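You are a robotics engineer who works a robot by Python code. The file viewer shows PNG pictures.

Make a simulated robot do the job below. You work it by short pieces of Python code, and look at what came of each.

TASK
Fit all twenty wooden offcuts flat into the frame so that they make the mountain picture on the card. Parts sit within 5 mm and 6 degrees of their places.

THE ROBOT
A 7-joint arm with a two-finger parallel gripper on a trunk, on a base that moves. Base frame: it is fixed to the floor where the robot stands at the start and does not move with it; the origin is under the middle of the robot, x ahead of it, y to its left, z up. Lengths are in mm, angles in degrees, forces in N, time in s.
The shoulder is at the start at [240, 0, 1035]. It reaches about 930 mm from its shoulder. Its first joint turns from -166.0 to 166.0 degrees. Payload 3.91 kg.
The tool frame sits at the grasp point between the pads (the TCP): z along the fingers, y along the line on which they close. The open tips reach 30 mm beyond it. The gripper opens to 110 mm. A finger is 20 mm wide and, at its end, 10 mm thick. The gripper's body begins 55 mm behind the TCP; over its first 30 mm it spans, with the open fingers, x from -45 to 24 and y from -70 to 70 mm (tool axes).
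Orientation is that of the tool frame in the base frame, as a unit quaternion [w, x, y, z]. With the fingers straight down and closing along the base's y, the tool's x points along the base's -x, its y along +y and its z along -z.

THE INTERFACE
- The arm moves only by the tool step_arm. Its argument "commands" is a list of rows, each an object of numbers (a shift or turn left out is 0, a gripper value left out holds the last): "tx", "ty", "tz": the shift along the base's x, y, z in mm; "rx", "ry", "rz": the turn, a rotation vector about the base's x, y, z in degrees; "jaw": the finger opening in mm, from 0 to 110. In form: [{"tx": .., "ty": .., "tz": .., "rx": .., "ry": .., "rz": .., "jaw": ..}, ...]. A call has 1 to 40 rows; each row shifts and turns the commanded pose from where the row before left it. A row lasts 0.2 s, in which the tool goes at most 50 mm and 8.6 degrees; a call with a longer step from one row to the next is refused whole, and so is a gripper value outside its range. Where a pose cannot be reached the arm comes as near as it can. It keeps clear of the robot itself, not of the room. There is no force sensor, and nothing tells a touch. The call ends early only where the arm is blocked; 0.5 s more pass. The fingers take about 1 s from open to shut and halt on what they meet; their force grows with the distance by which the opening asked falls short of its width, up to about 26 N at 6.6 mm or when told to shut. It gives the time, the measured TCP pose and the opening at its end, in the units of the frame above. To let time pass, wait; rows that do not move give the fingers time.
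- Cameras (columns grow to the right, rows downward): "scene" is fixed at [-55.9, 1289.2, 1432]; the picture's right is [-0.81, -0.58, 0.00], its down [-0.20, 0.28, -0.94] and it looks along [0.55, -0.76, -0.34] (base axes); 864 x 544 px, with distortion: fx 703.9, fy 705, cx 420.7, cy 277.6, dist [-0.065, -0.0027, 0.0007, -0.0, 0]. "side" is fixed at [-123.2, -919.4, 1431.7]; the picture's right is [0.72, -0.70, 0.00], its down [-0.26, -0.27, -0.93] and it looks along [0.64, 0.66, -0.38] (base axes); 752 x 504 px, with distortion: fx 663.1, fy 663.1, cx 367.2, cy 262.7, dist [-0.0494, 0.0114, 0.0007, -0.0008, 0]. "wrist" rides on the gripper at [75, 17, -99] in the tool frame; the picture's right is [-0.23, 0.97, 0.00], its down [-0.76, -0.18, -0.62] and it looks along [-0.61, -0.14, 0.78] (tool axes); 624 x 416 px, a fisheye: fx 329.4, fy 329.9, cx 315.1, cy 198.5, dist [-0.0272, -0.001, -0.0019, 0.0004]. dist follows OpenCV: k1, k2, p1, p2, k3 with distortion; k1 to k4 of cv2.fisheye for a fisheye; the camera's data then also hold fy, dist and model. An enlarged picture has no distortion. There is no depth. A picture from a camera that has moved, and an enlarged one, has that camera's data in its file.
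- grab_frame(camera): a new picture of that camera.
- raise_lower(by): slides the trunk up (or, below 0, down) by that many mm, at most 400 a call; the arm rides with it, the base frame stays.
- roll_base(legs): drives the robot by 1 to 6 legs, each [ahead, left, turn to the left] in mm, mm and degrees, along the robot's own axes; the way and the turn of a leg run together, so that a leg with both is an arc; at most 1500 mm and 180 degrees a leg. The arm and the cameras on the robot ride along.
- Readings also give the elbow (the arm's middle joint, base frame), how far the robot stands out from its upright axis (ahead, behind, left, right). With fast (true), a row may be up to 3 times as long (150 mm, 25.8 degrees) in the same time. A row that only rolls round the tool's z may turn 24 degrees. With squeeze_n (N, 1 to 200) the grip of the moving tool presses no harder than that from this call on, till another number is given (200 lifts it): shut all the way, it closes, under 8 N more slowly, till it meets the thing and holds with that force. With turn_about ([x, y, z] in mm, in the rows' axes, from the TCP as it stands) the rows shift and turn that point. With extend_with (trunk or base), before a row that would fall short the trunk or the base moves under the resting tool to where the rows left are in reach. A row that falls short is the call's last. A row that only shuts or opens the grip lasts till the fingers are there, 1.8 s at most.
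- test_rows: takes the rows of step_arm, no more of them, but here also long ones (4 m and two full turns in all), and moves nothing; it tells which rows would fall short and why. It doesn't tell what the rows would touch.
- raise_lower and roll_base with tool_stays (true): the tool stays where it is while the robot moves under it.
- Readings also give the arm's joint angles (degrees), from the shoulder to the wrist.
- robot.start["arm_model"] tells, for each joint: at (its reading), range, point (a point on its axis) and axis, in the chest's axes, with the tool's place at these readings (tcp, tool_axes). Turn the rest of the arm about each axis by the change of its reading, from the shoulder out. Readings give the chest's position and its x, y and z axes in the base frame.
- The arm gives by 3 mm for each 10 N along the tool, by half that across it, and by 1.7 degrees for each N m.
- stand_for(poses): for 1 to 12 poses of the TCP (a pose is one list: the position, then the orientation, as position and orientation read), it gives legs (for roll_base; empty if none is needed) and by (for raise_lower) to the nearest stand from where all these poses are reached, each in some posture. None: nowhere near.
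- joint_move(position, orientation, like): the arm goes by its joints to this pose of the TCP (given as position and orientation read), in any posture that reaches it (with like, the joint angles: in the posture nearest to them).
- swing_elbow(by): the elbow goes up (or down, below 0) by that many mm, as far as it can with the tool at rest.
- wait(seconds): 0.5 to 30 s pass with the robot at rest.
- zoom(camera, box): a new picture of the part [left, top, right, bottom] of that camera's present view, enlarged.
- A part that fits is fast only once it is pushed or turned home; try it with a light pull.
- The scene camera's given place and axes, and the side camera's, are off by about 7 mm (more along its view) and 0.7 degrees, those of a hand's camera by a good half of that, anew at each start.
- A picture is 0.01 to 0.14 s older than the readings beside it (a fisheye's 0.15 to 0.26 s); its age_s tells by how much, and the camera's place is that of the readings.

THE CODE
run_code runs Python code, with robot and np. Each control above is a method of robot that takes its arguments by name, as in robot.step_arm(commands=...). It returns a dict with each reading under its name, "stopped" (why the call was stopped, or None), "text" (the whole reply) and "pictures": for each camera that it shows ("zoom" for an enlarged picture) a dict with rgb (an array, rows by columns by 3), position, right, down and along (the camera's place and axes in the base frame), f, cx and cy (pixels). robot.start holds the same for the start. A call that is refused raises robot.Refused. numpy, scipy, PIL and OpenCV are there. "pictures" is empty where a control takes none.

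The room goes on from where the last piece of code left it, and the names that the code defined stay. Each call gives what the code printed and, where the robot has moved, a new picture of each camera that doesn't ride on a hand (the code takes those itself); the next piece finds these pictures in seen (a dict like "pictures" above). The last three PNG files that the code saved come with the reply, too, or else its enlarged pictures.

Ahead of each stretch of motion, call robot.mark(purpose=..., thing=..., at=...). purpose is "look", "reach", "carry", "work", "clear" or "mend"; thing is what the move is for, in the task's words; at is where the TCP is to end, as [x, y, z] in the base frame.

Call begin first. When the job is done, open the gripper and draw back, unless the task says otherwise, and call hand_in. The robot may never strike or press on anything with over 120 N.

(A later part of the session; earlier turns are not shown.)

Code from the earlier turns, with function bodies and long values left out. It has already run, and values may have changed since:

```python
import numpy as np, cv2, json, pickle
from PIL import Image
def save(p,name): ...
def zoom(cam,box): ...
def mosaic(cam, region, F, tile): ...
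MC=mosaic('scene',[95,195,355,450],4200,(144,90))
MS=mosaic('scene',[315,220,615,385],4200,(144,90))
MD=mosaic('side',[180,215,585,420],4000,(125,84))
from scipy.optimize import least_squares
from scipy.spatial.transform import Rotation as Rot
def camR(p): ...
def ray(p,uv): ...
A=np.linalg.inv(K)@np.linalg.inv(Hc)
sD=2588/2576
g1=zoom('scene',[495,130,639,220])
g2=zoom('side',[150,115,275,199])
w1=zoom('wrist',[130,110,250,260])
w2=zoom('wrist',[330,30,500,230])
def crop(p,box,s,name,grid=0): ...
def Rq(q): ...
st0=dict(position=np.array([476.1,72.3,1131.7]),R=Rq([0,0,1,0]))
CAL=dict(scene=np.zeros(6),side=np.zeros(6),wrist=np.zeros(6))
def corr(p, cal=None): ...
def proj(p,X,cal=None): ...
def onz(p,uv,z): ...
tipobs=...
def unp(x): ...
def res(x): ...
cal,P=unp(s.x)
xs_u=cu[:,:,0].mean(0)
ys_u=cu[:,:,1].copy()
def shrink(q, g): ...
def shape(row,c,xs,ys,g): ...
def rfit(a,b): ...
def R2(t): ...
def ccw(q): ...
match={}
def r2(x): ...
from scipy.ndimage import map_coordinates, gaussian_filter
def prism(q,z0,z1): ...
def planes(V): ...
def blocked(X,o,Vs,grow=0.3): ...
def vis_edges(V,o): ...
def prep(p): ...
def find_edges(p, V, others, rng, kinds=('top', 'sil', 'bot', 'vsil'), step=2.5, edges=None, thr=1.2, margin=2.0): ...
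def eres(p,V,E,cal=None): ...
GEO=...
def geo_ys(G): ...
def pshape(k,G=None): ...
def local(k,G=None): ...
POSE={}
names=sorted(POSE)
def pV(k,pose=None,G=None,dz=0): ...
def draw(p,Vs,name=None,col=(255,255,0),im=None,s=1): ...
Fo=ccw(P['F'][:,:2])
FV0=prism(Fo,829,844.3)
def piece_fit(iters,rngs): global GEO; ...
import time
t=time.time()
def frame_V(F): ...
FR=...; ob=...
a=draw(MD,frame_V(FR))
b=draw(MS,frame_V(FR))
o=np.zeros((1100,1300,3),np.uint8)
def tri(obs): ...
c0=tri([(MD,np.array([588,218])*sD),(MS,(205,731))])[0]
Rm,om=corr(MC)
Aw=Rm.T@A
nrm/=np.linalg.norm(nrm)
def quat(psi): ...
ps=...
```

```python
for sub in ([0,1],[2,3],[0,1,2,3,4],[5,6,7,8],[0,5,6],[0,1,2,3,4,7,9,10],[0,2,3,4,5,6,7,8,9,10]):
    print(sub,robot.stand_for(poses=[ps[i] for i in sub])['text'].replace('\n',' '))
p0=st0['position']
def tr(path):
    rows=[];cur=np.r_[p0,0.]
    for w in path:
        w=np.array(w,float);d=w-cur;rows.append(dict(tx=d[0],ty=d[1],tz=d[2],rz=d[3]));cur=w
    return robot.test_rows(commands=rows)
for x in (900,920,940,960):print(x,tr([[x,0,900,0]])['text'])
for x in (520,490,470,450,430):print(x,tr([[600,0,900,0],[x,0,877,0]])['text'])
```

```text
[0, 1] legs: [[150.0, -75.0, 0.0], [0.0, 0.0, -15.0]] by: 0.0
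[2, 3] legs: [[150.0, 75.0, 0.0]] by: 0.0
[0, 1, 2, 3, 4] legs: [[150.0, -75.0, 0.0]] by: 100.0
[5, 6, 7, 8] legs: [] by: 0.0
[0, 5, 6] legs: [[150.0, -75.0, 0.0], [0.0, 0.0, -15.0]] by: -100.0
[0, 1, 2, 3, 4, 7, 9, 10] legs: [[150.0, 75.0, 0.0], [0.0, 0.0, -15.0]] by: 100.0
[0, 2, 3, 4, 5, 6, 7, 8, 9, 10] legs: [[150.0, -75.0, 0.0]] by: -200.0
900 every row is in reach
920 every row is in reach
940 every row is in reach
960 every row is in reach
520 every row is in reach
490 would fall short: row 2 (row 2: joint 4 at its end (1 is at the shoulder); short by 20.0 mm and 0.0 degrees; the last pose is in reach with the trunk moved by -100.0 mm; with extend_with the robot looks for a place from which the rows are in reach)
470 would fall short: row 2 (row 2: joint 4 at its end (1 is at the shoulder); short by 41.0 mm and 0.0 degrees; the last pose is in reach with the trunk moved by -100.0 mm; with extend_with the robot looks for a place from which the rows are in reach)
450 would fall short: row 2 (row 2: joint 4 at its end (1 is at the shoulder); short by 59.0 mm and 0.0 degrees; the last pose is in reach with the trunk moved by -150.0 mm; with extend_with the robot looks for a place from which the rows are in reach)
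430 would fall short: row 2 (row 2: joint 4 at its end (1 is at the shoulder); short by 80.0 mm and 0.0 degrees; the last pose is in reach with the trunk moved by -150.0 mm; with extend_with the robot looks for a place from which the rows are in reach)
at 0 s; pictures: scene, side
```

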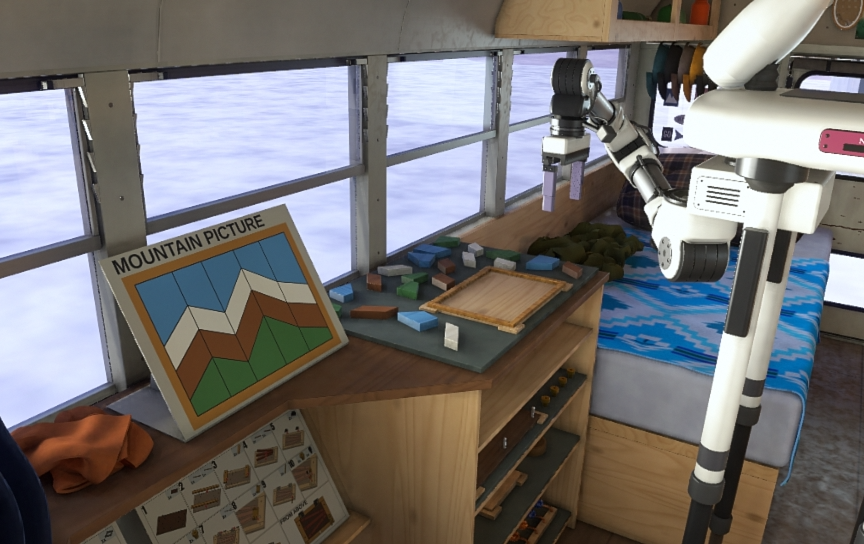

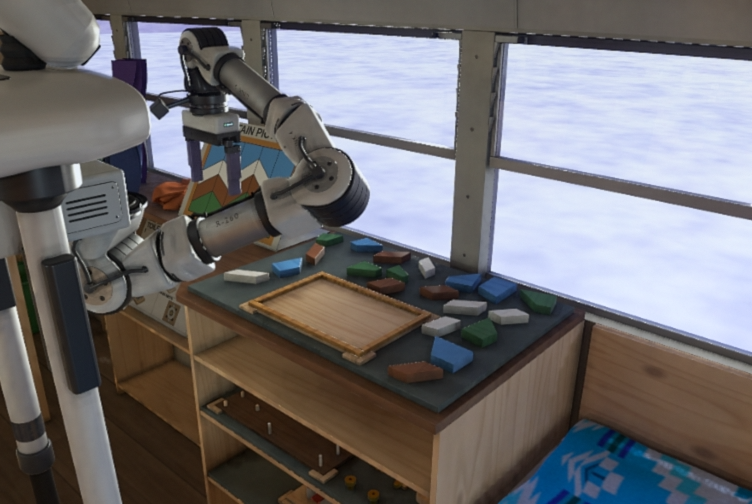

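```python
AM=robot.start['arm_model']
def fk(q,full=False):
    R=np.eye(3);t=np.zeros(3);pts=[]
    for i in range(7):
        a=np.array(AM['axis'][i]);pt=np.array(AM['point'][i]);pts.append(R@pt+t)
        Ri=Rot.from_rotvec(a/np.linalg.norm(a)*np.radians(q[i]-AM['at'][i])).as_matrix()
        t=R@(pt-Ri@pt)+t;R=R@Ri
    T=R@np.array(AM['tcp'])+t;Rt=R@np.array(AM['tool_axes']).T
    return (T,Rt,np.array(pts)) if full else (T,Rt)
for j4 in (2,10,20,30,40,50,60,120,130,140,147):
    q=np.array(AM['at']);q[3]=j4;T,Rt,pts=fk(q,True);print(j4,np.linalg.norm(pts[5]-pts[1]).round(1),end='; ')
print()
def target(k,F=None):
    F=FR if F is None else F
    c=pshape(k).mean(0)-[GEO['xs'][-1]/2,GEO['H']/2];return np.r_[R2(np.radians(F[2]))@c+F[:2],F[2]]
def poly(k,pose):return local(k)@R2(np.radians(pose[2])).T+pose[:2]
def segd(p,a,b):
    t=np.clip((p-a)@(b-a)/((b-a)@(b-a)),0,1);return np.linalg.norm(p-a-t*(b-a))
def pdist(A,B):
    sep=-1e9
    for Pq,Q in((A,B),(B,A)):
        Pq=ccw(Pq)
        for i in range(len(Pq)):
            d=Pq[(i+1)%len(Pq)]-Pq[i];n=np.array([d[1],-d[0]])/np.linalg.norm(d);sep=max(sep,((Q-Pq[i])@n).min())
    if sep<=0:return sep
    return min(min(segd(p,Q[i],Q[(i+1)%len(Q)]) for p in Pq for i in range(len(Q))) for Pq,Q in((A,B),(B,A)))
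def centroid(q):
    x,y=q.T;c=x*np.roll(y,-1)-np.roll(x,-1)*y;return np.array([((x+np.roll(x,-1))*c).sum(),((y+np.roll(y,-1))*c).sum()])/(3*c.sum())
def grip(k,mode):
    # centre (piece coords), closing direction angle (piece coords), width, overlap
    q=local(k)
    if mode=='LR':
        lo=max(q[0,1],q[1,1]);hi=min(q[2,1],q[3,1]);v=(lo+hi)/2
        if hi-lo>22:v=np.clip(centroid(q)[1],lo+11,hi-11)
        return np.array([(q[0,0]+q[1,0])/2,v]),0.,q[1,0]-q[0,0],hi-lo
    d=q[1]-q[0];d/=np.linalg.norm(d);n=np.array([-d[1],d[0]])
    return np.zeros(2),np.degrees(np.arctan2(n[1],n[0])),(q[3]-q[0])@n,min(q[1]@d,q[2]@d)-max(q[0]@d,q[3]@d)
def fingers2d(c,ang,op,th=10.5):
    R=R2(np.radians(ang));return [np.array([[s*op/2,-10],[s*(op/2+th),-10],[s*(op/2+th),10],[s*op/2,10]])@R.T+c for s in(1,-1)]
for k in names:
    mode='LR' if k[0] in 'GB' else 'TB'
    c,a,w,ov=grip(k,mode);po=POSE[k];cw=R2(np.radians(po[2]))@c+po[:2];tg=target(k);ct=R2(np.radians(tg[2]))@c+tg[:2]
    fs=fingers2d(cw,a+po[2],w+12)
    cl=sorted([(round(min(pdist(f,poly(o,POSE[o])) for f in fs),1),o) for o in names if o!=k]+[(round(min(pdist(f,Fo) for f in fs),1),'F')])[:2]
    print(k,mode,'w %.1f ov %.1f'%(w,ov),'pick',cw.round(0),'psi %.0f'%((a+po[2]-90+90)%180-90),'place',ct.round(0),'psi %.0f'%((a+tg[2]-90+90)%180-90),'rot %.0f'%((tg[2]-po[2]+180)%360-180),[(float(a),b) for a,b in cl])
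```

```text
2 721.1; 10 723.4; 20 721.3; 30 713.7; 40 700.7; 50 682.3; 60 658.8; 120 421.1; 130 368.2; 140 312.5; 147 272.1; 
B1 LR w 57.2 ov 47.3 pick [ 677. -304.] psi -88 place [710.  72.] psi 4 rot 91 [(8.3, 'R4'), (32.3, 'G4')]
B2 LR w 48.8 ov 47.2 pick [719. 193.] psi -15 place [715.  18.] psi 4 rot -161 [(36.2, 'F'), (46.9, 'W3')]
B3 LR w 58.9 ov 27.2 pick [ 930. -132.] psi 21 place [734. -36.] psi 4 rot 163 [(-2.7, 'B5'), (28.8, 'R2')]
B4 LR w 51.0 ov 27.1 pick [942. 183.] psi 82 place [738. -93.] psi 4 rot -78 [(50.5, 'G2'), (57.1, 'R3')]
B5 LR w 54.8 ov 65.2 pick [ 965. -201.] psi 6 place [ 719. -148.] psi 4 rot -2 [(2.0, 'B3'), (7.1, 'G3')]
G1 LR w 57.2 ov 21.1 pick [848.  61.] psi -0 place [573.  63.] psi 4 rot -176 [(1.5, 'G5'), (33.6, 'R5')]
G2 LR w 48.8 ov 29.1 pick [899. 271.] psi -62 place [584.   9.] psi 4 rot 66 [(5.8, 'R3'), (62.3, 'B4')]
G3 LR w 58.9 ov 29.1 pick [ 978. -310.] psi -70 place [588. -46.] psi 4 rot -106 [(32.1, 'W2'), (62.1, 'B5')]
G4 LR w 51.0 ov 39.1 pick [ 785. -298.] psi -6 place [ 602. -102.] psi 4 rot 10 [(7.7, 'W5'), (53.7, 'W1')]
G5 LR w 54.8 ov 16.9 pick [865.  -6.] psi -5 place [ 586. -157.] psi 4 rot 8 [(0.6, 'G1'), (16.8, 'R5')]
R1 TB w 32.9 ov 46.9 pick [936.  76.] psi -50 place [622.  67.] psi -55 rot 175 [(27.0, 'B4'), (34.6, 'G5')]
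R2 TB w 33.7 ov 37.0 pick [ 864. -128.] psi -35 place [630.  12.] psi 65 rot 100 [(13.3, 'B3'), (21.5, 'W1')]
R3 TB w 30.0 ov 51.4 pick [819. 218.] psi 32 place [644. -42.] psi -48 rot -80 [(41.2, 'B2'), (61.9, 'G2')]
R4 TB w 31.1 ov 40.5 pick [ 597. -301.] psi -31 place [652. -98.] psi 58 rot -92 [(28.8, 'B1'), (71.3, 'F')]
R5 TB w 36.0 ov 44.8 pick [807. -28.] psi -20 place [ 626. -155.] psi 72 rot 92 [(21.9, 'F'), (29.4, 'G5')]
W1 TB w 28.1 ov 49.8 pick [ 848. -209.] psi -54 place [660.  69.] psi -55 rot 179 [(26.7, 'R2'), (35.7, 'W2')]
W2 TB w 28.8 ov 39.7 pick [ 877. -292.] psi -35 place [667.  15.] psi 65 rot 100 [(26.2, 'W1'), (33.6, 'G4')]
W3 TB w 25.6 ov 54.8 pick [623. 219.] psi -59 place [681. -40.] psi -48 rot -169 [(41.8, 'B2'), (88.2, 'F')]
W4 TB w 26.6 ov 43.8 pick [947. -22.] psi 55 place [690. -96.] psi 58 rot -177 [(31.4, 'G5'), (44.6, 'R1')]
W5 TB w 30.8 ov 46.8 pick [ 751. -228.] psi -7 place [ 663. -152.] psi 72 rot 79 [(7.4, 'F'), (8.7, 'G4')]
at 0 s; pictures: none, as the robot has not moved
```

```python
def Rpsi(psi):return (Rot.from_euler('z',psi,degrees=True)*Rot.from_quat([0,1,0,0])).as_matrix()
rngJ=np.array(AM['range'])
def ik(pos,psi,chest,ez,q0):
    def f(q):
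        T,Rt,pts=fk(q,True)
        return np.r_[T+chest-pos,300*Rot.from_matrix(Rt@Rpsi(psi).T).as_rotvec(),.02*(pts[3][2]+chest[2]-ez)]
    lo=rngJ[:,0].copy();hi=rngJ[:,1].copy();lo[6]=-720;hi[6]=720
    s=least_squares(f,np.clip(q0,lo+1e-3,hi-1e-3),bounds=(lo,hi));T,Rt,pts=fk(s.x,True)
    return s.x,np.linalg.norm(s.fun[:6]),pts[3]+chest
for ahead,d in ((120,130),(110,100)):
    chest=np.array([140+ahead,-25,1035-d]);print('stand',ahead,d)
    for pos in [(584,9,877),(588,-46,877),(573,63,877),(660,-40,877),(730,-40,877),(597,-301,872),(623,219,872),(899,271,872),(978,-310,872),(978,-310,905)]:
        o=[]
        for ez in (900,1100,1300):
            q,e,el=ik(np.array(pos),0,chest,ez,np.array(AM['at']));o.append((q.round(0).astype(int).tolist(),round(e,1),el.round(0).astype(int).tolist()))
        print(pos,*o)
print('deck',tri([(robot.start['pictures']['side']|{'cam':'side'},(148,120)),(robot.start['pictures']['scene']|{'cam':'scene'},(688,108))]))
off=np.array([-120,25,130,0])
for path in ([(640,-40,950,0),(584,9,910,4),(584,9,875,4),(573,63,875,4),(588,-46,875,4),(700,-100,910,-30),(978,-310,905,-70),(978,-310,870,-70),(978,-310,905,-70),(899,271,905,-62),(899,271,870,-62),(623,219,900,-59),(597,-301,900,-31)],
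 [(640,-40,950,0),(848,61,905,-180),(573,63,905,-4),(573,63,905,-176),(584,9,875,-176),(630,12,875,-115),(630,12,875,65)]):
    print(tr([np.array(p)+off for p in path])['text'])
```

```text
stand 120 130
(584, 9, 877) ([56, 87, -49, 144, -56, 115, -85], np.float64(0.0), [582, -310, 912]) ([81, 120, -56, 144, -46, 83, -110], np.float64(0.0), [435, -320, 1100]) ([85, 124, -56, 144, -44, 79, -114], np.float64(0.0), [415, -308, 1123])
(588, -46, 877) ([70, 87, -49, 144, -56, 115, -99], np.float64(0.0), [508, -355, 912]) ([95, 120, -56, 144, -47, 83, -124], np.float64(0.0), [364, -330, 1100]) ([98, 124, -56, 144, -44, 80, -128], np.float64(0.0), [348, -314, 1123])
(573, 63, 877) ([42, 87, -49, 144, -56, 115, -72], np.float64(0.0), [645, -248, 912]) ([67, 120, -57, 144, -47, 83, -97], np.float64(0.0), [506, -292, 1100]) ([70, 124, -56, 144, -45, 80, -100], np.float64(0.0), [485, -286, 1122])
(660, -40, 877) ([65, 89, -56, 134, -66, 115, -106], np.float64(0.0), [540, -339, 917]) ([82, 121, -67, 134, -53, 84, -125], np.float64(0.0), [433, -321, 1100]) ([84, 124, -68, 134, -51, 81, -127], np.float64(0.0), [423, -311, 1117])
(730, -40, 877) ([60, 90, -60, 122, -73, 115, -114], np.float64(0.0), [568, -320, 921]) ([73, 121, -76, 122, -56, 84, -128], np.float64(0.0), [483, -304, 1100]) ([73, 124, -77, 122, -55, 82, -130], np.float64(0.0), [477, -297, 1113])
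(597, -301, 872) ([107, 89, -60, 124, -73, 115, -160], np.float64(0.0), [283, -378, 916]) ([120, 121, -76, 124, -57, 83, -175], np.float64(0.0), [236, -303, 1100]) ([121, 124, -77, 124, -55, 81, -176], np.float64(0.0), [237, -294, 1113])
(623, 219, 872) ([15, 89, -60, 124, -73, 115, -67], np.float64(0.0), [715, -91, 915]) ([29, 121, -75, 124, -56, 83, -82], np.float64(0.0), [642, -142, 1100]) ([30, 124, -76, 124, -55, 81, -84], np.float64(0.0), [632, -141, 1113])
(899, 271, 872) ([2, 91, -63, 67, -99, 115, -117], np.float64(0.0), [720, -7, 930]) ([3, 124, -115, 67, -49, 84, -126], np.float64(0.0), [668, -7, 1094]) ([3, 124, -115, 67, -49, 84, -126], np.float64(0.0), [668, -7, 1094])
(978, -310, 872) ([41, 92, -52, 39, -120, 115, -187], np.float64(0.0), [651, -237, 941]) ([36, 121, -147, 39, -28, 87, -195], np.float64(0.0), [634, -198, 1066]) ([36, 121, -147, 39, -28, 87, -195], np.float64(0.2), [634, -198, 1066])
(978, -310, 905) ([39, 98, -54, 33, -117, 115, -190], np.float64(0.0), [655, -224, 972]) ([34, 121, -147, 33, -28, 92, -197], np.float64(0.0), [640, -190, 1064]) ([34, 121, -147, 33, -28, 92, -197], np.float64(0.2), [639, -191, 1065])
stand 110 100
(584, 9, 877) ([57, 83, -54, 146, -62, 115, -87], np.float64(0.0), [570, -312, 915]) ([76, 115, -62, 146, -54, 84, -106], np.float64(0.0), [456, -329, 1100]) ([82, 124, -63, 146, -50, 76, -113], np.float64(0.0), [422, -307, 1150])
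(588, -46, 877) ([70, 84, -54, 146, -63, 115, -101], np.float64(0.0), [499, -354, 915]) ([89, 115, -63, 146, -54, 84, -120], np.float64(0.0), [385, -345, 1100]) ([95, 124, -63, 146, -50, 76, -126], np.float64(0.0), [357, -316, 1150])
(573, 63, 877) ([44, 84, -54, 145, -63, 115, -74], np.float64(0.0), [630, -253, 915]) ([63, 115, -63, 145, -54, 84, -93], np.float64(0.0), [525, -295, 1100]) ([68, 124, -63, 145, -50, 76, -100], np.float64(0.0), [487, -282, 1149])
(660, -40, 877) ([65, 85, -60, 135, -72, 115, -107], np.float64(0.0), [532, -337, 920]) ([78, 116, -72, 135, -59, 84, -121], np.float64(0.0), [447, -332, 1100]) ([81, 124, -74, 135, -55, 77, -126], np.float64(0.0), [427, -310, 1144])
(730, -40, 877) ([59, 86, -63, 123, -79, 115, -115], np.float64(0.0), [562, -318, 923]) ([70, 116, -79, 123, -62, 85, -126], np.float64(0.0), [493, -313, 1100]) ([71, 124, -83, 123, -57, 78, -130], np.float64(0.0), [479, -294, 1140])
(597, -301, 872) ([106, 85, -63, 125, -78, 115, -160], np.float64(0.0), [282, -380, 918]) ([117, 116, -79, 125, -62, 84, -171], np.float64(0.0), [237, -326, 1100]) ([118, 124, -82, 125, -58, 77, -175], np.float64(0.0), [241, -302, 1140])
(623, 219, 872) ([16, 85, -63, 125, -78, 115, -69], np.float64(0.0), [704, -96, 918]) ([27, 116, -78, 125, -62, 84, -81], np.float64(0.0), [650, -141, 1100]) ([29, 124, -82, 125, -57, 77, -85], np.float64(0.0), [626, -137, 1140])
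(899, 271, 872) ([1, 87, -61, 67, -105, 115, -119], np.float64(0.0), [711, -3, 933]) ([3, 119, -113, 67, -54, 83, -125], np.float64(0.0), [672, -9, 1100]) ([0, 124, -122, 67, -45, 79, -128], np.float64(0.0), [659, 4, 1121])
(978, -310, 872) ([37, 88, -42, 38, -133, 115, -190], np.float64(0.0), [652, -224, 946]) ([35, 118, -147, 38, -29, 85, -195], np.float64(0.0), [634, -199, 1077]) ([35, 118, -147, 38, -29, 85, -195], np.float64(0.2), [633, -199, 1077])
(978, -310, 905) ([36, 93, -44, 32, -130, 115, -192], np.float64(0.1), [655, -215, 978]) ([33, 118, -147, 32, -29, 90, -197], np.float64(0.0), [638, -191, 1078]) ([33, 118, -147, 32, -29, 90, -196], np.float64(0.2), [637, -192, 1078])
deck (array([ 302.93,  -66.52, 1270.56]), np.float64(12.518209799646291))
every row is in reach
every row is in reach
at 0 s; pictures: scene, side
```

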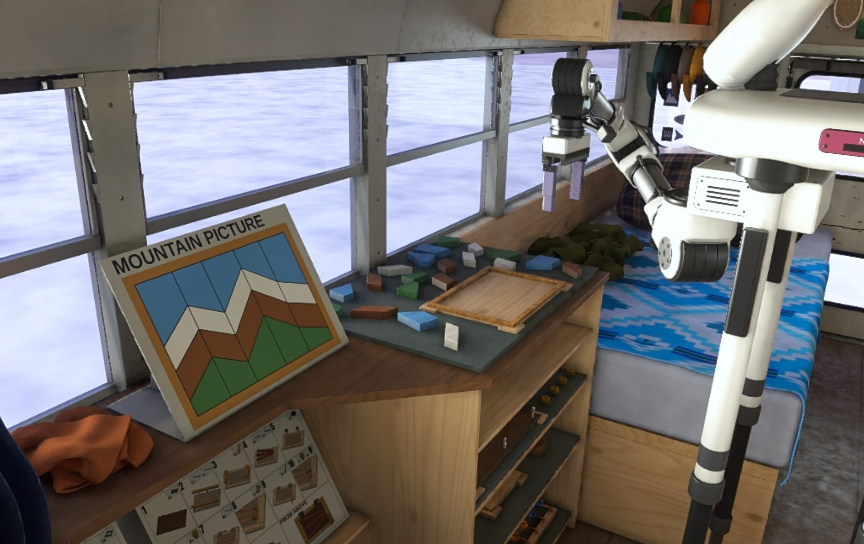

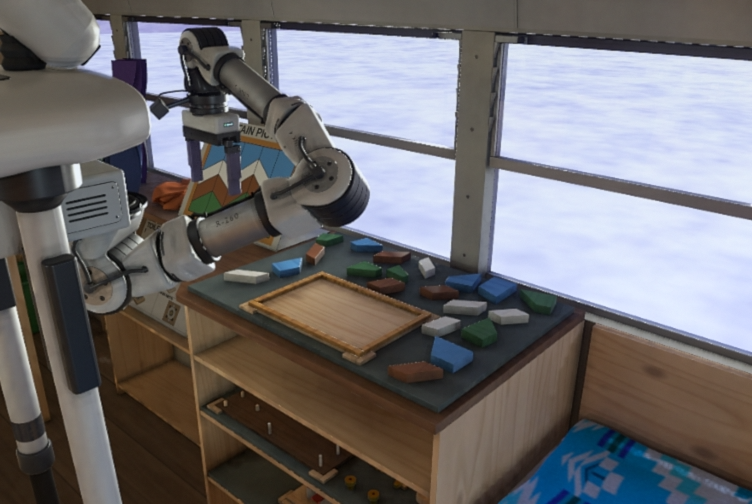

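```python
def zoom(cam,box):
    z=robot.zoom(camera=cam,box=[int(round(b)) for b in box])['pictures']['zoom'];z['cam']=cam;return z
a1=zoom('scene',[520,330,864,544]);save(a1,'a1.png')
a2=zoom('scene',[330,110,610,286]);save(a2,'a2.png')
a3=zoom('side',[420,130,720,331]);save(a3,'a3.png')
```

```text
at 0 s; pictures: a1.png, a2.png, a3.png
```

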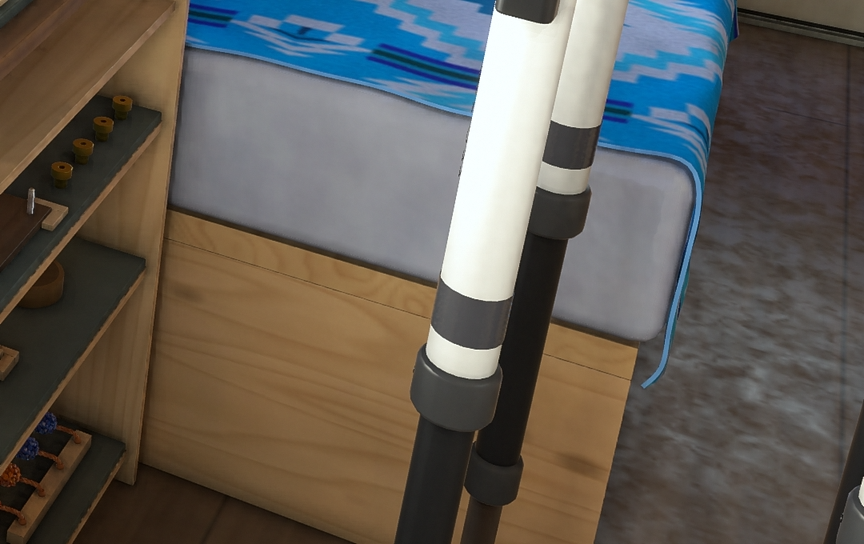

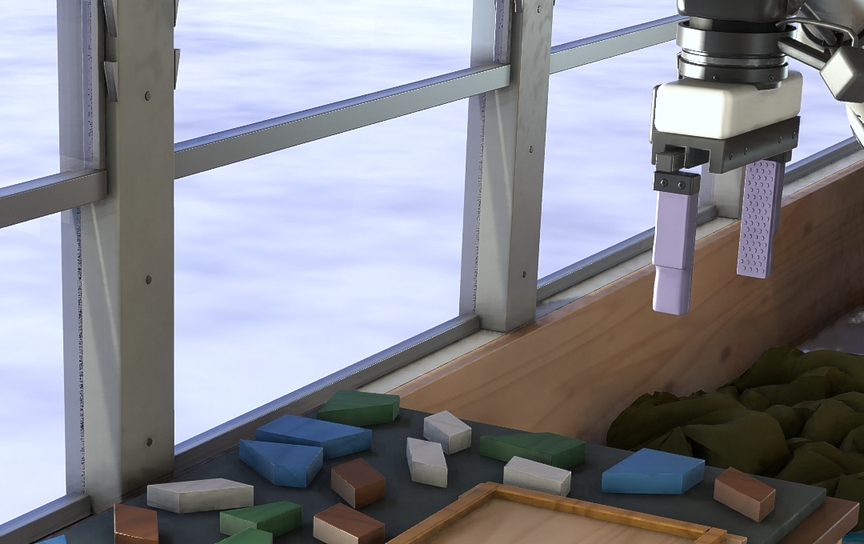

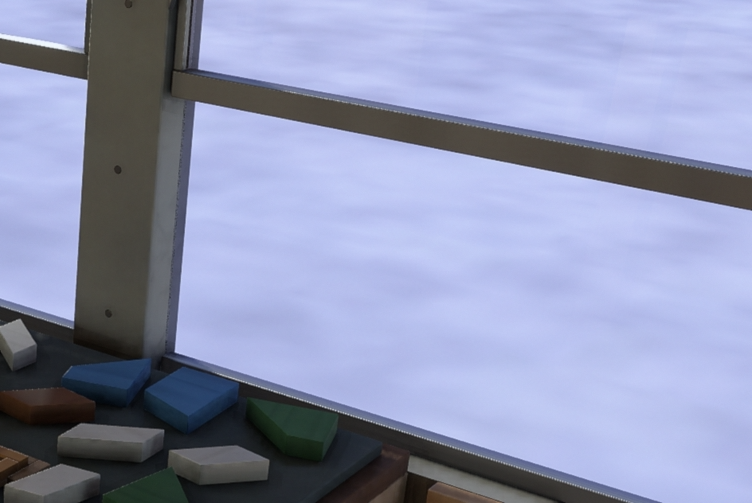

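```python
print('bed panel at floor',onz(a1,[(143,464),(330,535),(133,484)],0))
def onplane(p,uv,pt,n):
    R,o=corr(p);d=np.array([(uv[0]-p['cx'])/p['f'],(uv[1]-p['cy'])/p['f'],1])@R;return o+d*((pt-o)@n)/(d@n)
b0=onz(a1,[(143,464)],0)[0];ny=np.array([-np.sin(np.radians(3.8)),np.cos(np.radians(3.8)),0]);nx=np.array([ny[1],-ny[0],0])
print('bed corner',onplane(a1,(640,343),b0,ny),onplane(a1,(168,207),b0,ny))
print('screws',tri([(a2,(149,280)),(a3,(118,170))]),tri([(a2,(147,96)),(a3,(129,3))]))
sc=np.array([1031.9,-61.6,858.8])
for d in (0,10,20,30,40):
    print(d,'bar low edge',onplane(a2,(300,147),sc+nx*d,nx).round(0),onplane(a3,(450,153),sc+nx*d,nx).round(0),'pillar L/R',onplane(a2,(116,400),sc+nx*d,nx).round(0),onplane(a3,(152,250),sc+nx*d,nx).round(0))
for sh in (-25,-45):
  chest=np.array([260,sh,905])
  for pos in [(965,-201,872),(965,-201,900),(930,-132,872),(847,-209,872),(785,-298,872),(677,-304,872),(719,-148,877),(586,-157,877)]:
    print(sh,pos,[(lambda r:(int(r[0][6]),int(r[2][2])))(ik(np.array(pos),0,chest,ez,np.array(AM['at']))) for ez in (900,1000,1100)])
```

```text
bed panel at floor [[ 549.37 -430.61    0.  ]
 [ 315.46 -445.19    0.  ]
 [ 544.2  -387.93   -0.  ]]
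bed corner [  45.27 -464.09  377.83] [ 554.31 -430.28  373.04]
screws (array([1031.73,  -61.6 ,  998.61]), np.float64(0.014141803133031318)) (array([1032.42,  -61.17, 1149.15]), np.float64(0.018558711705712383))
0 bar low edge [1048. -299. 1073.] [1052. -361. 1074.] pillar L/R [1029.  -14.  907.] [1035. -103.  932.]
10 bar low edge [1059. -315. 1070.] [1062. -357. 1071.] pillar L/R [1040.  -27.  902.] [1044.  -96.  928.]
20 bar low edge [1070. -331. 1066.] [1071. -352. 1068.] pillar L/R [1051.  -40.  897.] [1054.  -90.  924.]
30 bar low edge [1081. -347. 1063.] [1081. -347. 1065.] pillar L/R [1061.  -53.  892.] [1063.  -83.  920.]
40 bar low edge [1092. -363. 1059.] [1091. -343. 1062.] pillar L/R [1072.  -66.  887.] [1073.  -76.  916.]
-25 (965, -201, 872) [(-164, 931), (-164, 1000), (-173, 1091)]
-25 (965, -201, 900) [(-165, 957), (-165, 999), (-173, 1093)]
-25 (930, -132, 872) [(-149, 927), (-150, 1000), (-159, 1097)]
-25 (847, -209, 872) [(-151, 923), (-153, 1000), (-161, 1100)]
-25 (785, -298, 872) [(-161, 922), (-163, 999), (-171, 1100)]
-25 (677, -304, 872) [(-159, 918), (-163, 999), (-171, 1099)]
-25 (719, -148, 877) [(-131, 921), (-136, 1000), (-145, 1100)]
-25 (586, -157, 877) [(-128, 914), (-138, 1000), (-150, 1099)]
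-45 (965, -201, 872) [(-161, 930), (-161, 999), (-170, 1092)]
-45 (965, -201, 900) [(-162, 956), (-162, 999), (-170, 1094)]
-45 (930, -132, 872) [(-147, 927), (-148, 999), (-156, 1098)]
-45 (847, -209, 872) [(-148, 923), (-150, 999), (-158, 1100)]
-45 (785, -298, 872) [(-157, 922), (-160, 999), (-168, 1100)]
-45 (677, -304, 872) [(-155, 918), (-160, 999), (-168, 1100)]
-45 (719, -148, 877) [(-128, 920), (-133, 999), (-142, 1100)]
-45 (586, -157, 877) [(-123, 913), (-133, 1000), (-145, 1100)]
at 0 s; pictures: none, as the robot has not moved
```

```python
robot.mark(purpose='reach',thing='brown offcut for the first column',at=[936,76,872])
r=robot.roll_base(legs=[[120,-50,0]]);print(r['text'])
r=robot.raise_lower(by=-130);print(r['text'])
g=robot.grab_frame(camera='wrist');print(g['text'],list(g.keys()));w=g['pictures']['wrist'];save(w,'w.png');print({a:b for a,b in w.items() if a!='rgb'})
```

```text
time_s: 1.5
position: [596.5, 21.9, 1131.4]
orientation: [0.0, 0.0, 1.0, 0.0]
grip_width: 109.8
joint angles: [51.7, 107.9, -41.5, 125.8, -43.4, 113.5, -87.5]
elbow: [586.8, -299.2, 1173.9]
trunk travel left (down, up): [-550.0, 132.0]
robot x, y, heading: [115.8, -49.6, 0.1]
stands out: [547.0, 340.0, 340.0, 340.0]
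chest position: [259.6, -51.9, 1035.3]
chest axes: [[1.0, -0.0001, -0.0005], [0.0001, 1.0, 0.0002], [0.0005, -0.0002, 1.0]]
time_s: 3.7
position: [595.7, 20.6, 1002.1]
orientation: [0.0, 0.0, 1.0, 0.0]
grip_width: 109.8
joint angles: [51.7, 108.0, -41.4, 125.8, -43.3, 113.5, -87.5]
elbow: [585.9, -298.8, 1039.4]
trunk travel left (down, up): [-420.0, 262.0]
robot x, y, heading: [116.3, -49.8, 0.1]
stands out: [547.0, 340.0, 340.0, 340.0]
chest position: [260.0, -52.0, 905.8]
chest axes: [[1.0, -0.0001, 0.0], [0.0001, 1.0, 0.0], [0.0, 0.0, 1.0]]
taken ['stopped', 'text', 'taken', 'pictures']
{'position': array([ 522.1,   39.1, 1101.8]), 'right': array([ 0.23,  0.97, -0.  ]), 'down': array([ 0.76, -0.18,  0.62]), 'along': array([ 0.61, -0.14, -0.78]), 'f': 329.4, 'cx': 315.1, 'cy': 198.5, 'fy': 329.9, 'dist': array([-0.03, -0.  , -0.  ,  0.  ]), 'model': 'fisheye', 'age_s': 0.16}
at 4 s; pictures: scene, side, w.png
```

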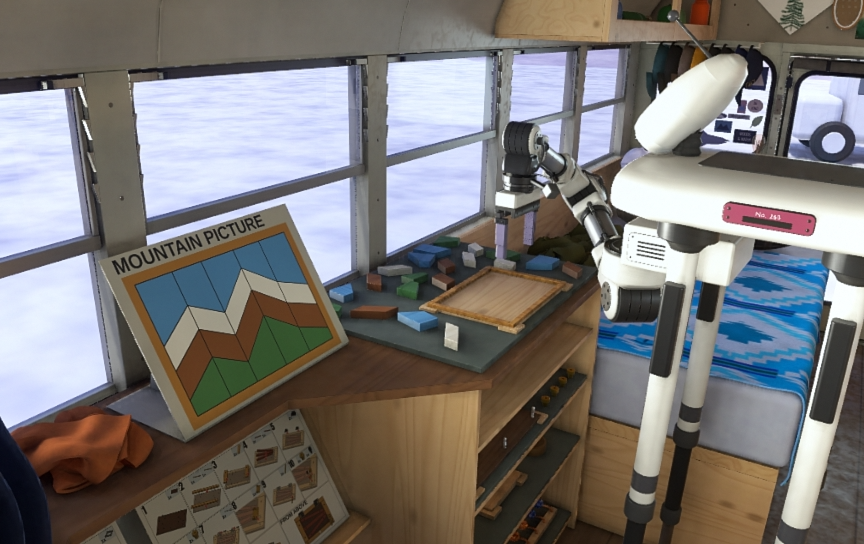

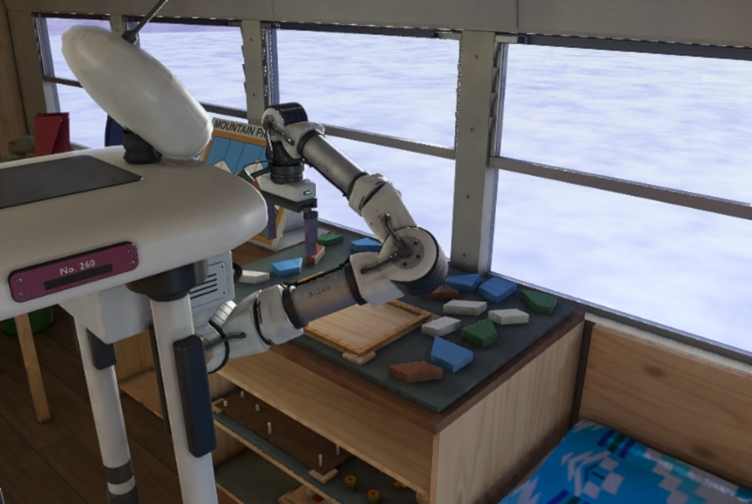

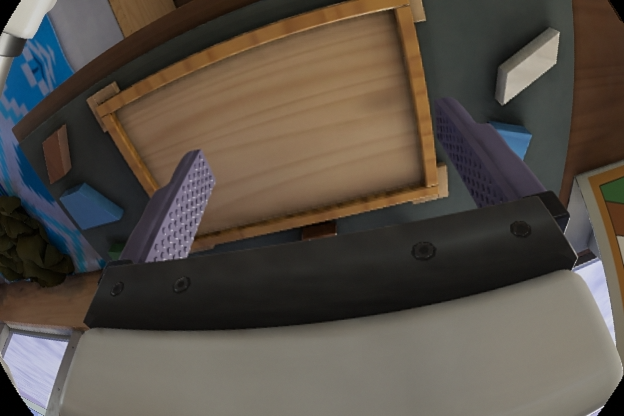

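```python
_corr0=corr
def corr(p,cal=None):
    if p['cam']=='wrist' and 'stop' in p:
        Rt,t=p['stop']['R'],p['stop']['t'];return MOUNT['R']@Rt.T,t+Rt@MOUNT['o']
    if 'R0' not in p:p['R0']=camR(p)
    c=(cal or CAL)[p['cam']];R=p['R0']
    return Rot.from_rotvec(np.radians(c[:3])).as_matrix()@R,p['position']+R.T@c[3:]
Rw_,ow_=_corr0(w1);MOUNT=dict(R=Rw_@st0['R'],o=st0['R'].T@(ow_-st0['position']))
MNOM=dict(R=camR(w1)@st0['R'],o=np.array([74.5,17.3,-99.3]))
print(MOUNT)
BASE={c:{**robot.start['pictures'][c],'cam':c} for c in('scene','side')}
def projraw(c,X):
    p=BASE[c];R,o=corr(p);q=(np.atleast_2d(X)-o)@R.T;u=q[:,:2]/q[:,2:];r2=(u**2).sum(1,keepdims=True)
    u=u*(1+p['dist'][0]*r2+p['dist'][1]*r2*r2);return u*[p['f'],p['fy']]+[p['cx'],p['cy']]
def zoom_at(c,X,k=6):
    H,W=BASE[c]['rgb'].shape[:2];u=projraw(c,X)[0];w,h=W/k,H/k
    return zoom(c,[u[0]-w/2,u[1]-h/2,u[0]+w/2,u[1]+h/2])
def wmosaic(F=700,boxes=((120,0,340,150),(280,0,500,150),(120,120,340,275),(280,110,500,260))):
    zs=[zoom('wrist',b) for b in boxes]
    u0,u1,v0,v1=-1.0,0.95,-0.95,0.32
    W=int((u1-u0)*F);H=int((v1-v0)*F);cx=-u0*F;cy=-v0*F
    acc=np.zeros((H,W,3),np.float32);ws=np.zeros((H,W),np.float32)
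    for z in zs:
        s=F/z['f'];M=np.array([[s,0,cx-s*z['cx']],[0,s,cy-s*z['cy']]]);h,w=z['rgb'].shape[:2]
        wt=np.outer(np.minimum(np.arange(h),np.arange(h)[::-1]),np.minimum(np.arange(w),np.arange(w)[::-1])).astype(np.float32)
        wt=cv2.warpAffine(wt,M,(W,H));acc+=cv2.warpAffine(z['rgb'].astype(np.float32),M,(W,H),flags=cv2.INTER_CUBIC)*wt[...,None];ws+=wt
    out={k:v for k,v in zs[0].items() if k!='rgb'};out.update(rgb=np.clip(acc/np.maximum(ws,1e-6)[...,None],0,255).astype(np.uint8),f=F,cx=cx,cy=cy,fs=[z['f'] for z in zs],valid=ws>0)
    return out
def snap(r,fixed=True,dz=-15):
    S=dict(t=np.array(r['position'],float),R=Rq(r['orientation']),op=r['grip_width'],read=r,time=r['time_s'])
    w=wmosaic();w['stop']=S;S['w']=w
    Rc=camR(w).T@MNOM['R'];tc=w['position']-Rc@MNOM['o']
    S['t0']=(S['t']+tc)/2;S['R0']=Rc;S['t']=S['t0'].copy();S['R']=Rc.copy()
    S['fix']=[zoom_at(c,S['t']+[0,0,dz]) for c in('scene','side')] if fixed else []
    return S
S1=snap(r,dz=0);print(S1['w']['fs'],S1['t0'],Rot.from_matrix(S1['R']@Rpsi(0).T).as_rotvec(degrees=True),r['orientation'])
save(S1['w'],'w.png');save(S1['fix'][0],'f0.png');save(S1['fix'][1],'f1.png')
```

```text
{'R': array([[-0.23,  0.97,  0.  ],
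       [-0.76, -0.18, -0.63],
       [-0.61, -0.15,  0.78]]), 'o': array([  71.26,   15.91, -102.57])}
[688.0, 705.4, 803.6, 814.4] [ 596.06   21.01 1002.27] [-0.15  0.09 -0.1 ] [0.0, 0.0, 1.0, 0.0]
at 4 s; pictures: w.png, f0.png, f1.png
```

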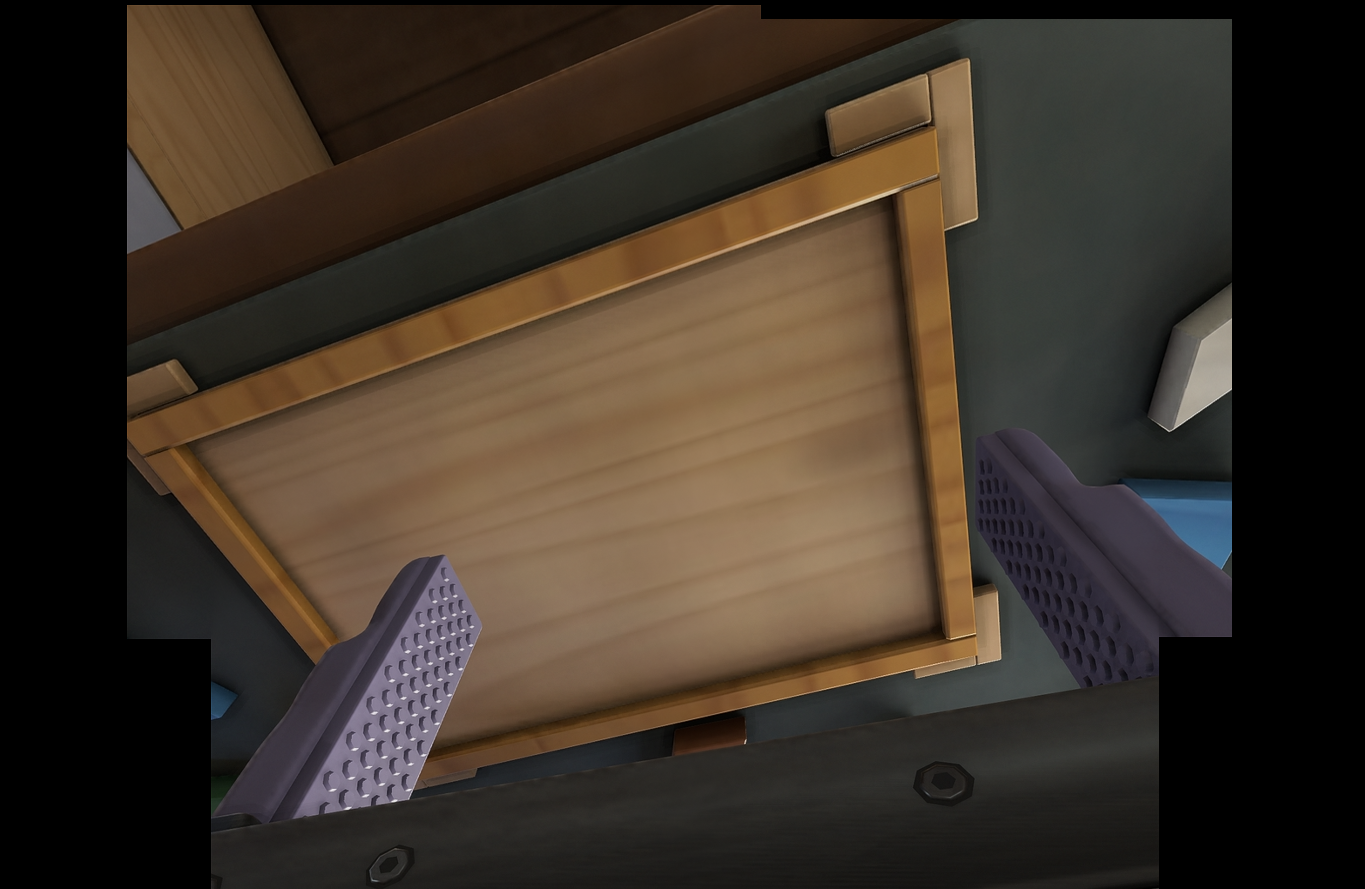

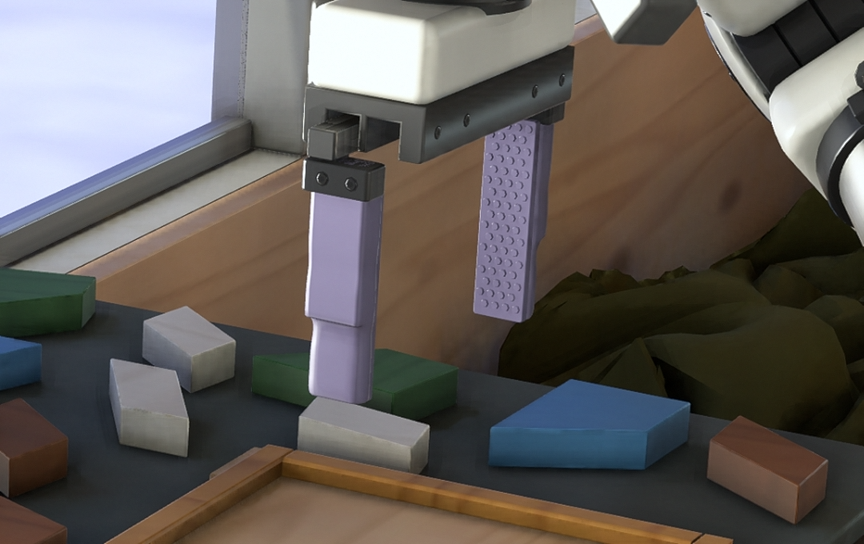

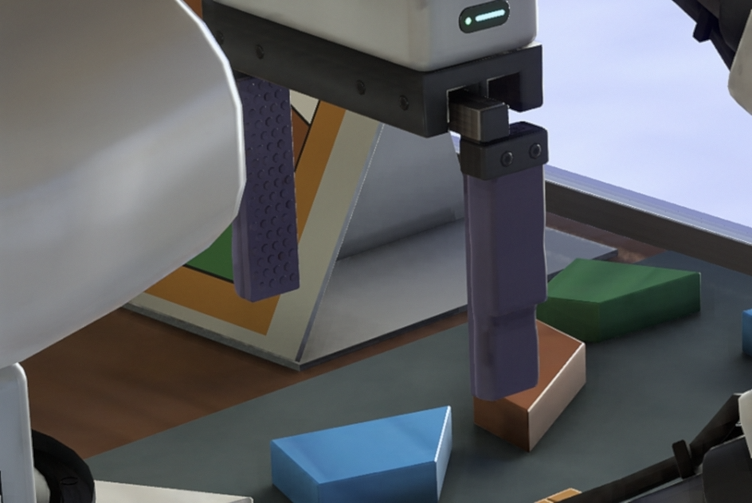

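```python
PAD=dict(b=.8,hw=9.8,tip=29.8)
def tbox(S,x0,x1,y0,y1,z0,z1):
    V=prism(np.array([[x0,y0],[x1,y0],[x1,y1],[x0,y1]],float),z0,z1);return V@S['R'].T+S['t']
def padV(S,s,PD_=None):
    D=PD_ or PAD;y=S['op']/2+D['b'];return tbox(S,-D['hw'],D['hw'],s*y,s*(y+3),-38,D['tip'])
def fingerocc(S,s):
    y=S['op']/2;return [tbox(S,-10.5,10.5,s*(y-.2),s*(y+11),0,30.3),tbox(S,-11.5,11.5,s*(y-.2),s*(y+16),-55,6)]
def bodyocc(S):return [tbox(S,-45,24,-60,60,-90,-54)]
def arm_caps(S):
    r=S['read'];T,Rt,pts=fk(r['joint angles'],True);pts=pts+np.array(r['chest position'])
    return [(pts[1],pts[3],62),(pts[3],pts[3]+[0,0,1],95),(pts[3],pts[5],60),(pts[5],S['t']+[0,0,100],55),(pts[1],pts[1]+[-150,0,0],100),(pts[1]+[-30,0,230],pts[1]+[-300,0,230],130)]
def capblocked(X,o,caps):
    b=np.zeros(len(X),bool);D=X-o;D/=np.linalg.norm(D,axis=1)[:,None]
    for a,c,r in caps:
        for t in np.linspace(0,1,12):
            q=a+t*(c-a)-o;b|=np.linalg.norm(q-(D@q)[:,None]*D,axis=1)<r
    return b
from scipy.ndimage import binary_erosion
def filt(p,V,E,S):
    if not len(E):return E
    if p['cam']=='wrist':
        u=(E[:,3]-p['cx'])/p['f'];v=(E[:,4]-p['cy'])/p['f']
        ok=v<(830-665)/700+(u+485/700)*(682-830)/(1160-215)-.012
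        if 'valid' in p:
            if 'vm' not in p:p['vm']=cv2.erode(p['valid'].astype(np.uint8),np.ones((25,25),np.uint8))>0
            ok&=p['vm'][E[:,4].astype(int),E[:,3].astype(int)]
        return E[ok]
    if S is None:return E
    X=V[E[:,0].astype(int)]+E[:,2:3]*(V[E[:,1].astype(int)]-V[E[:,0].astype(int)])
    return E[~capblocked(X,corr(p)[1],arm_caps(S))]
def pad_edges(p,S,s,occ,rng):
    V=padV(S,s);o=corr(p)[1];inner=(S['R'].T@(o-S['t']))[1]*s<S['op']/2
    # inner face corners: 0,1 (tip), 4,5 (root)
    if inner:ed=[(0,1,'sil'),(0,4,'sil'),(1,5,'sil')]
    else:ed=[(i,j,'sil') for i,j,kd in vis_edges(V,o) if (i,j) in((0,4),(1,5)) and kd=='vsil']
    if not ed:return np.zeros((0,9))
    return filt(p,V,find_edges(p,V,occ+fingerocc(S,-s)+([] if p['cam']=='wrist' else bodyocc(S)),rng,edges=ed,step=1.5),S)
def frame_edges(p,S,occ,rng):
    Vs=frame_V(FR);out=[];o=corr(p)[1]
    for a in range(4):
        V=Vs[a];ed=[e for e in vis_edges(V,o) if np.linalg.norm(V[e[0]]-V[e[1]])>100 and e[2]!='bot']
        out.append(filt(p,V,find_edges(p,V,[Vs[b] for b in range(4) if b!=a]+occ,rng,edges=ed,margin=6,step=5),S))
    return out
S0=dict(t=np.array([476.1,72.3,1131.7]),R=Rpsi(0),op=109.8,read=robot.start);S0['t0']=S0['t'].copy();S0['R0']=S0['R'].copy()
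w1['stop']=S0;w2['stop']=S0;S0['ims']=[w1,w2,g1,g2];S0['on']=list(names)
S1['ims']=[S1['w']]+S1['fix'];S1['on']=list(names)
def front(p,V):
    R,o=corr(p);c=(V-o)@R.T
    if (c[:,2]<20).any():return False
    u=proj(p,V);H,W=p['rgb'].shape[:2];return (u[:,0].max()>0)and(u[:,0].min()<W)and(u[:,1].max()>0)and(u[:,1].min()<H)
POSE0={k:v.copy() for k,v in POSE.items()}
def bundle(stops,rngs,nfev=5):
    global GEO,FR,PAD
    for rng in rngs:
        Vs={k:pV(k,POSE0[k]) for k in names};ob=[]
        for p,S in [(MS,None),(MD,None)]+[(p,S) for S in stops for p in S['ims']]:
            on=names if S is None else S['on']
            occ=[] if S is None else fingerocc(S,1)+fingerocc(S,-1)+([] if p['cam']=='wrist' else bodyocc(S))
            if S is None or p['cam']=='wrist':
                for k in on:
                    if (k=='G2' and p is MS) or not front(p,Vs[k]):continue
                    E=filt(p,Vs[k],find_edges(p,Vs[k],[Vs[a] for a in on if a!=k and np.linalg.norm(POSE0[a][:2]-POSE0[k][:2])<160]+[FV0]+occ,rng,step=4),S)
                    if len(E):ob.append((p,k,S,E))
                if S is None or len(S['on'])==20:
                    for a,E in enumerate(frame_edges(p,S,[Vs[k] for k in on]+occ,rng) if all(((V-corr(p)[1])@corr(p)[0].T)[:,2].min()>20 for V in frame_V(FR)) else []):
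                        if len(E):ob.append((p,a,S,E))
            if S is not None:
                for s in(1,-1):
                    E=pad_edges(p,S,s,[],rng)
                    if len(E):ob.append((p,('pad',s),S,E))
        M0=dict(MOUNT);SS=[(S['t'].copy(),S['R'].copy()) for S in stops]
        x0=np.r_[GEO['xs'][1:],GEO['ridge'],GEO['tw'],GEO['tb'],GEO['H'],GEO['g'],GEO['zt'],GEO['zb'],CAL['scene'],CAL['side'],np.concatenate([POSE0[k] for k in names]),FR[:7],PAD['b'],PAD['hw'],np.zeros(6+6*len(stops))]
        def un(x):
            G=dict(xs=np.r_[0,x[0:5]],ridge=x[5:11],tw=x[11],tb=x[12],H=x[13],g=x[14],zt=x[15],zb=x[16])
            cal=dict(scene=x[17:23],side=x[23:29],wrist=CAL['wrist']);F=np.r_[x[89:96],x[95]-8.5];pd=dict(b=x[96],hw=x[97],tip=29.8)
            MOUNT['R']=Rot.from_rotvec(np.radians(x[98:101])).as_matrix()@M0['R'];MOUNT['o']=M0['o']+x[101:104]
            for i,S in enumerate(stops):
                d=x[104+6*i:110+6*i];S['t']=SS[i][0]+d[:3];S['R']=Rot.from_rotvec(np.radians(d[3:])).as_matrix()@SS[i][1]
            return G,cal,x[29:89].reshape(-1,3),F,pd
        def f(x,parts=False):
            G,cal,po,F,pd=un(x);V={k:pV(k,po[i],G) for i,k in enumerate(names)};V.update(enumerate(frame_V(F)))
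            r=[eres(p,padV(S,k[1],pd) if isinstance(k,tuple) else V[k],E,cal)/1.5 for p,k,S,E in ob]
            if parts:return r
            r+=[x[17:20]/.5,x[20:23]/6,x[23:26]/.5,x[26:29]/6,[(pd['b']-.8)/.15,(pd['hw']-9.8)/.15]]
            for S in stops:r+=[(S['t']-S['t0'])/.5,Rot.from_matrix(S['R']@S['R0'].T).as_rotvec(degrees=True)/.12]
            ys=geo_ys(G);r+=[(G['xs']-xs_u*G['xs'][-1])/.15,((ys-ys_u*G['H'])[1:4].ravel())/.3]
            return np.concatenate(r)
        s=least_squares(f,x0,loss='soft_l1',f_scale=.7,max_nfev=nfev,x_scale='jac',diff_step=None)
        G,cal,po,FR,PAD=un(s.x);GEO=G;CAL.update(cal)
        for i,k in enumerate(names):POSE0[k]=po[i].copy()
        print(rng,round(s.cost),len(s.fun),np.median(np.abs(s.fun)).round(3))
    for i,S in enumerate(stops):
        rr=f(s.x,True)
        print('stop',i,S['t']-S['t0'],Rot.from_matrix(S['R']@S['R0'].T).as_rotvec(degrees=True),[(p['cam'],len(q),np.median(np.abs(q)).round(2).item()) for p in S['ims'] for q in [np.concatenate([np.zeros(1)]+[a for a,o in zip(rr,ob) if o[0] is p])]])
    print(GEO,CAL,FR,PAD,MOUNT['o'],sep='\n')
t=time.time();bundle([S0,S1],[12,6,3]);print(time.time()-t)
def show(S,p,name,extra=[],s=1):
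    Vs=[V for V in [pV(k,POSE0[k]) for k in S['on']]+frame_V(FR)+[padV(S,1),padV(S,-1)]+extra if front(p,V)];return draw(p,Vs,name,s=s)
show(S1,S1['w'],'w.png');show(S1,S1['fix'][0],'f0.png');show(S1,S1['fix'][1],'f1.png');
```

```text
12 1668 5755 0.256
6 632 5768 0.199
3 334 5757 0.168
stop 0 [-0.03  0.14 -0.1 ] [-0.03  0.07 -0.01] [('wrist', 312, 0.22), ('wrist', 367, 0.18), ('scene', 148, 0.09), ('side', 129, 0.2)]
stop 1 [-0.   -0.16  0.17] [ 0.04 -0.18  0.1 ] [('wrist', 588, 0.14), ('scene', 145, 0.11), ('side', 146, 0.19)]
{'xs': array([  0.  ,  58.54, 108.67, 168.92, 221.3 , 277.48]), 'ridge': array([ 97.06, 132.97, 105.01, 153.1 , 114.94,  92.93]), 'tw': np.float64(34.61806004394573), 'tb': np.float64(40.21089462681857), 'H': np.float64(181.24215499264164), 'g': np.float64(0.750321862283946), 'zt': np.float64(849.2559214203975), 'zb': np.float64(831.9042979139693)}
{'scene': array([ 0.  , -0.71,  0.71, -3.13,  7.77,  4.19]), 'side': array([ 0.17, -0.29,  0.14,  0.44,  4.7 ,  6.19]), 'wrist': array([ 0.22,  0.29,  0.1 , -0.42,  4.27, -0.52])}
[659.56 -41.75 -86.25 279.97 183.75  11.47 845.37 836.87]
{'b': np.float64(0.9581816793414684), 'hw': np.float64(9.804080107428135), 'tip': 29.8}
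[  70.53   15.9  -103.93]
9.710700511932373
at 4 s; pictures: w.png, f0.png, f1.png
```

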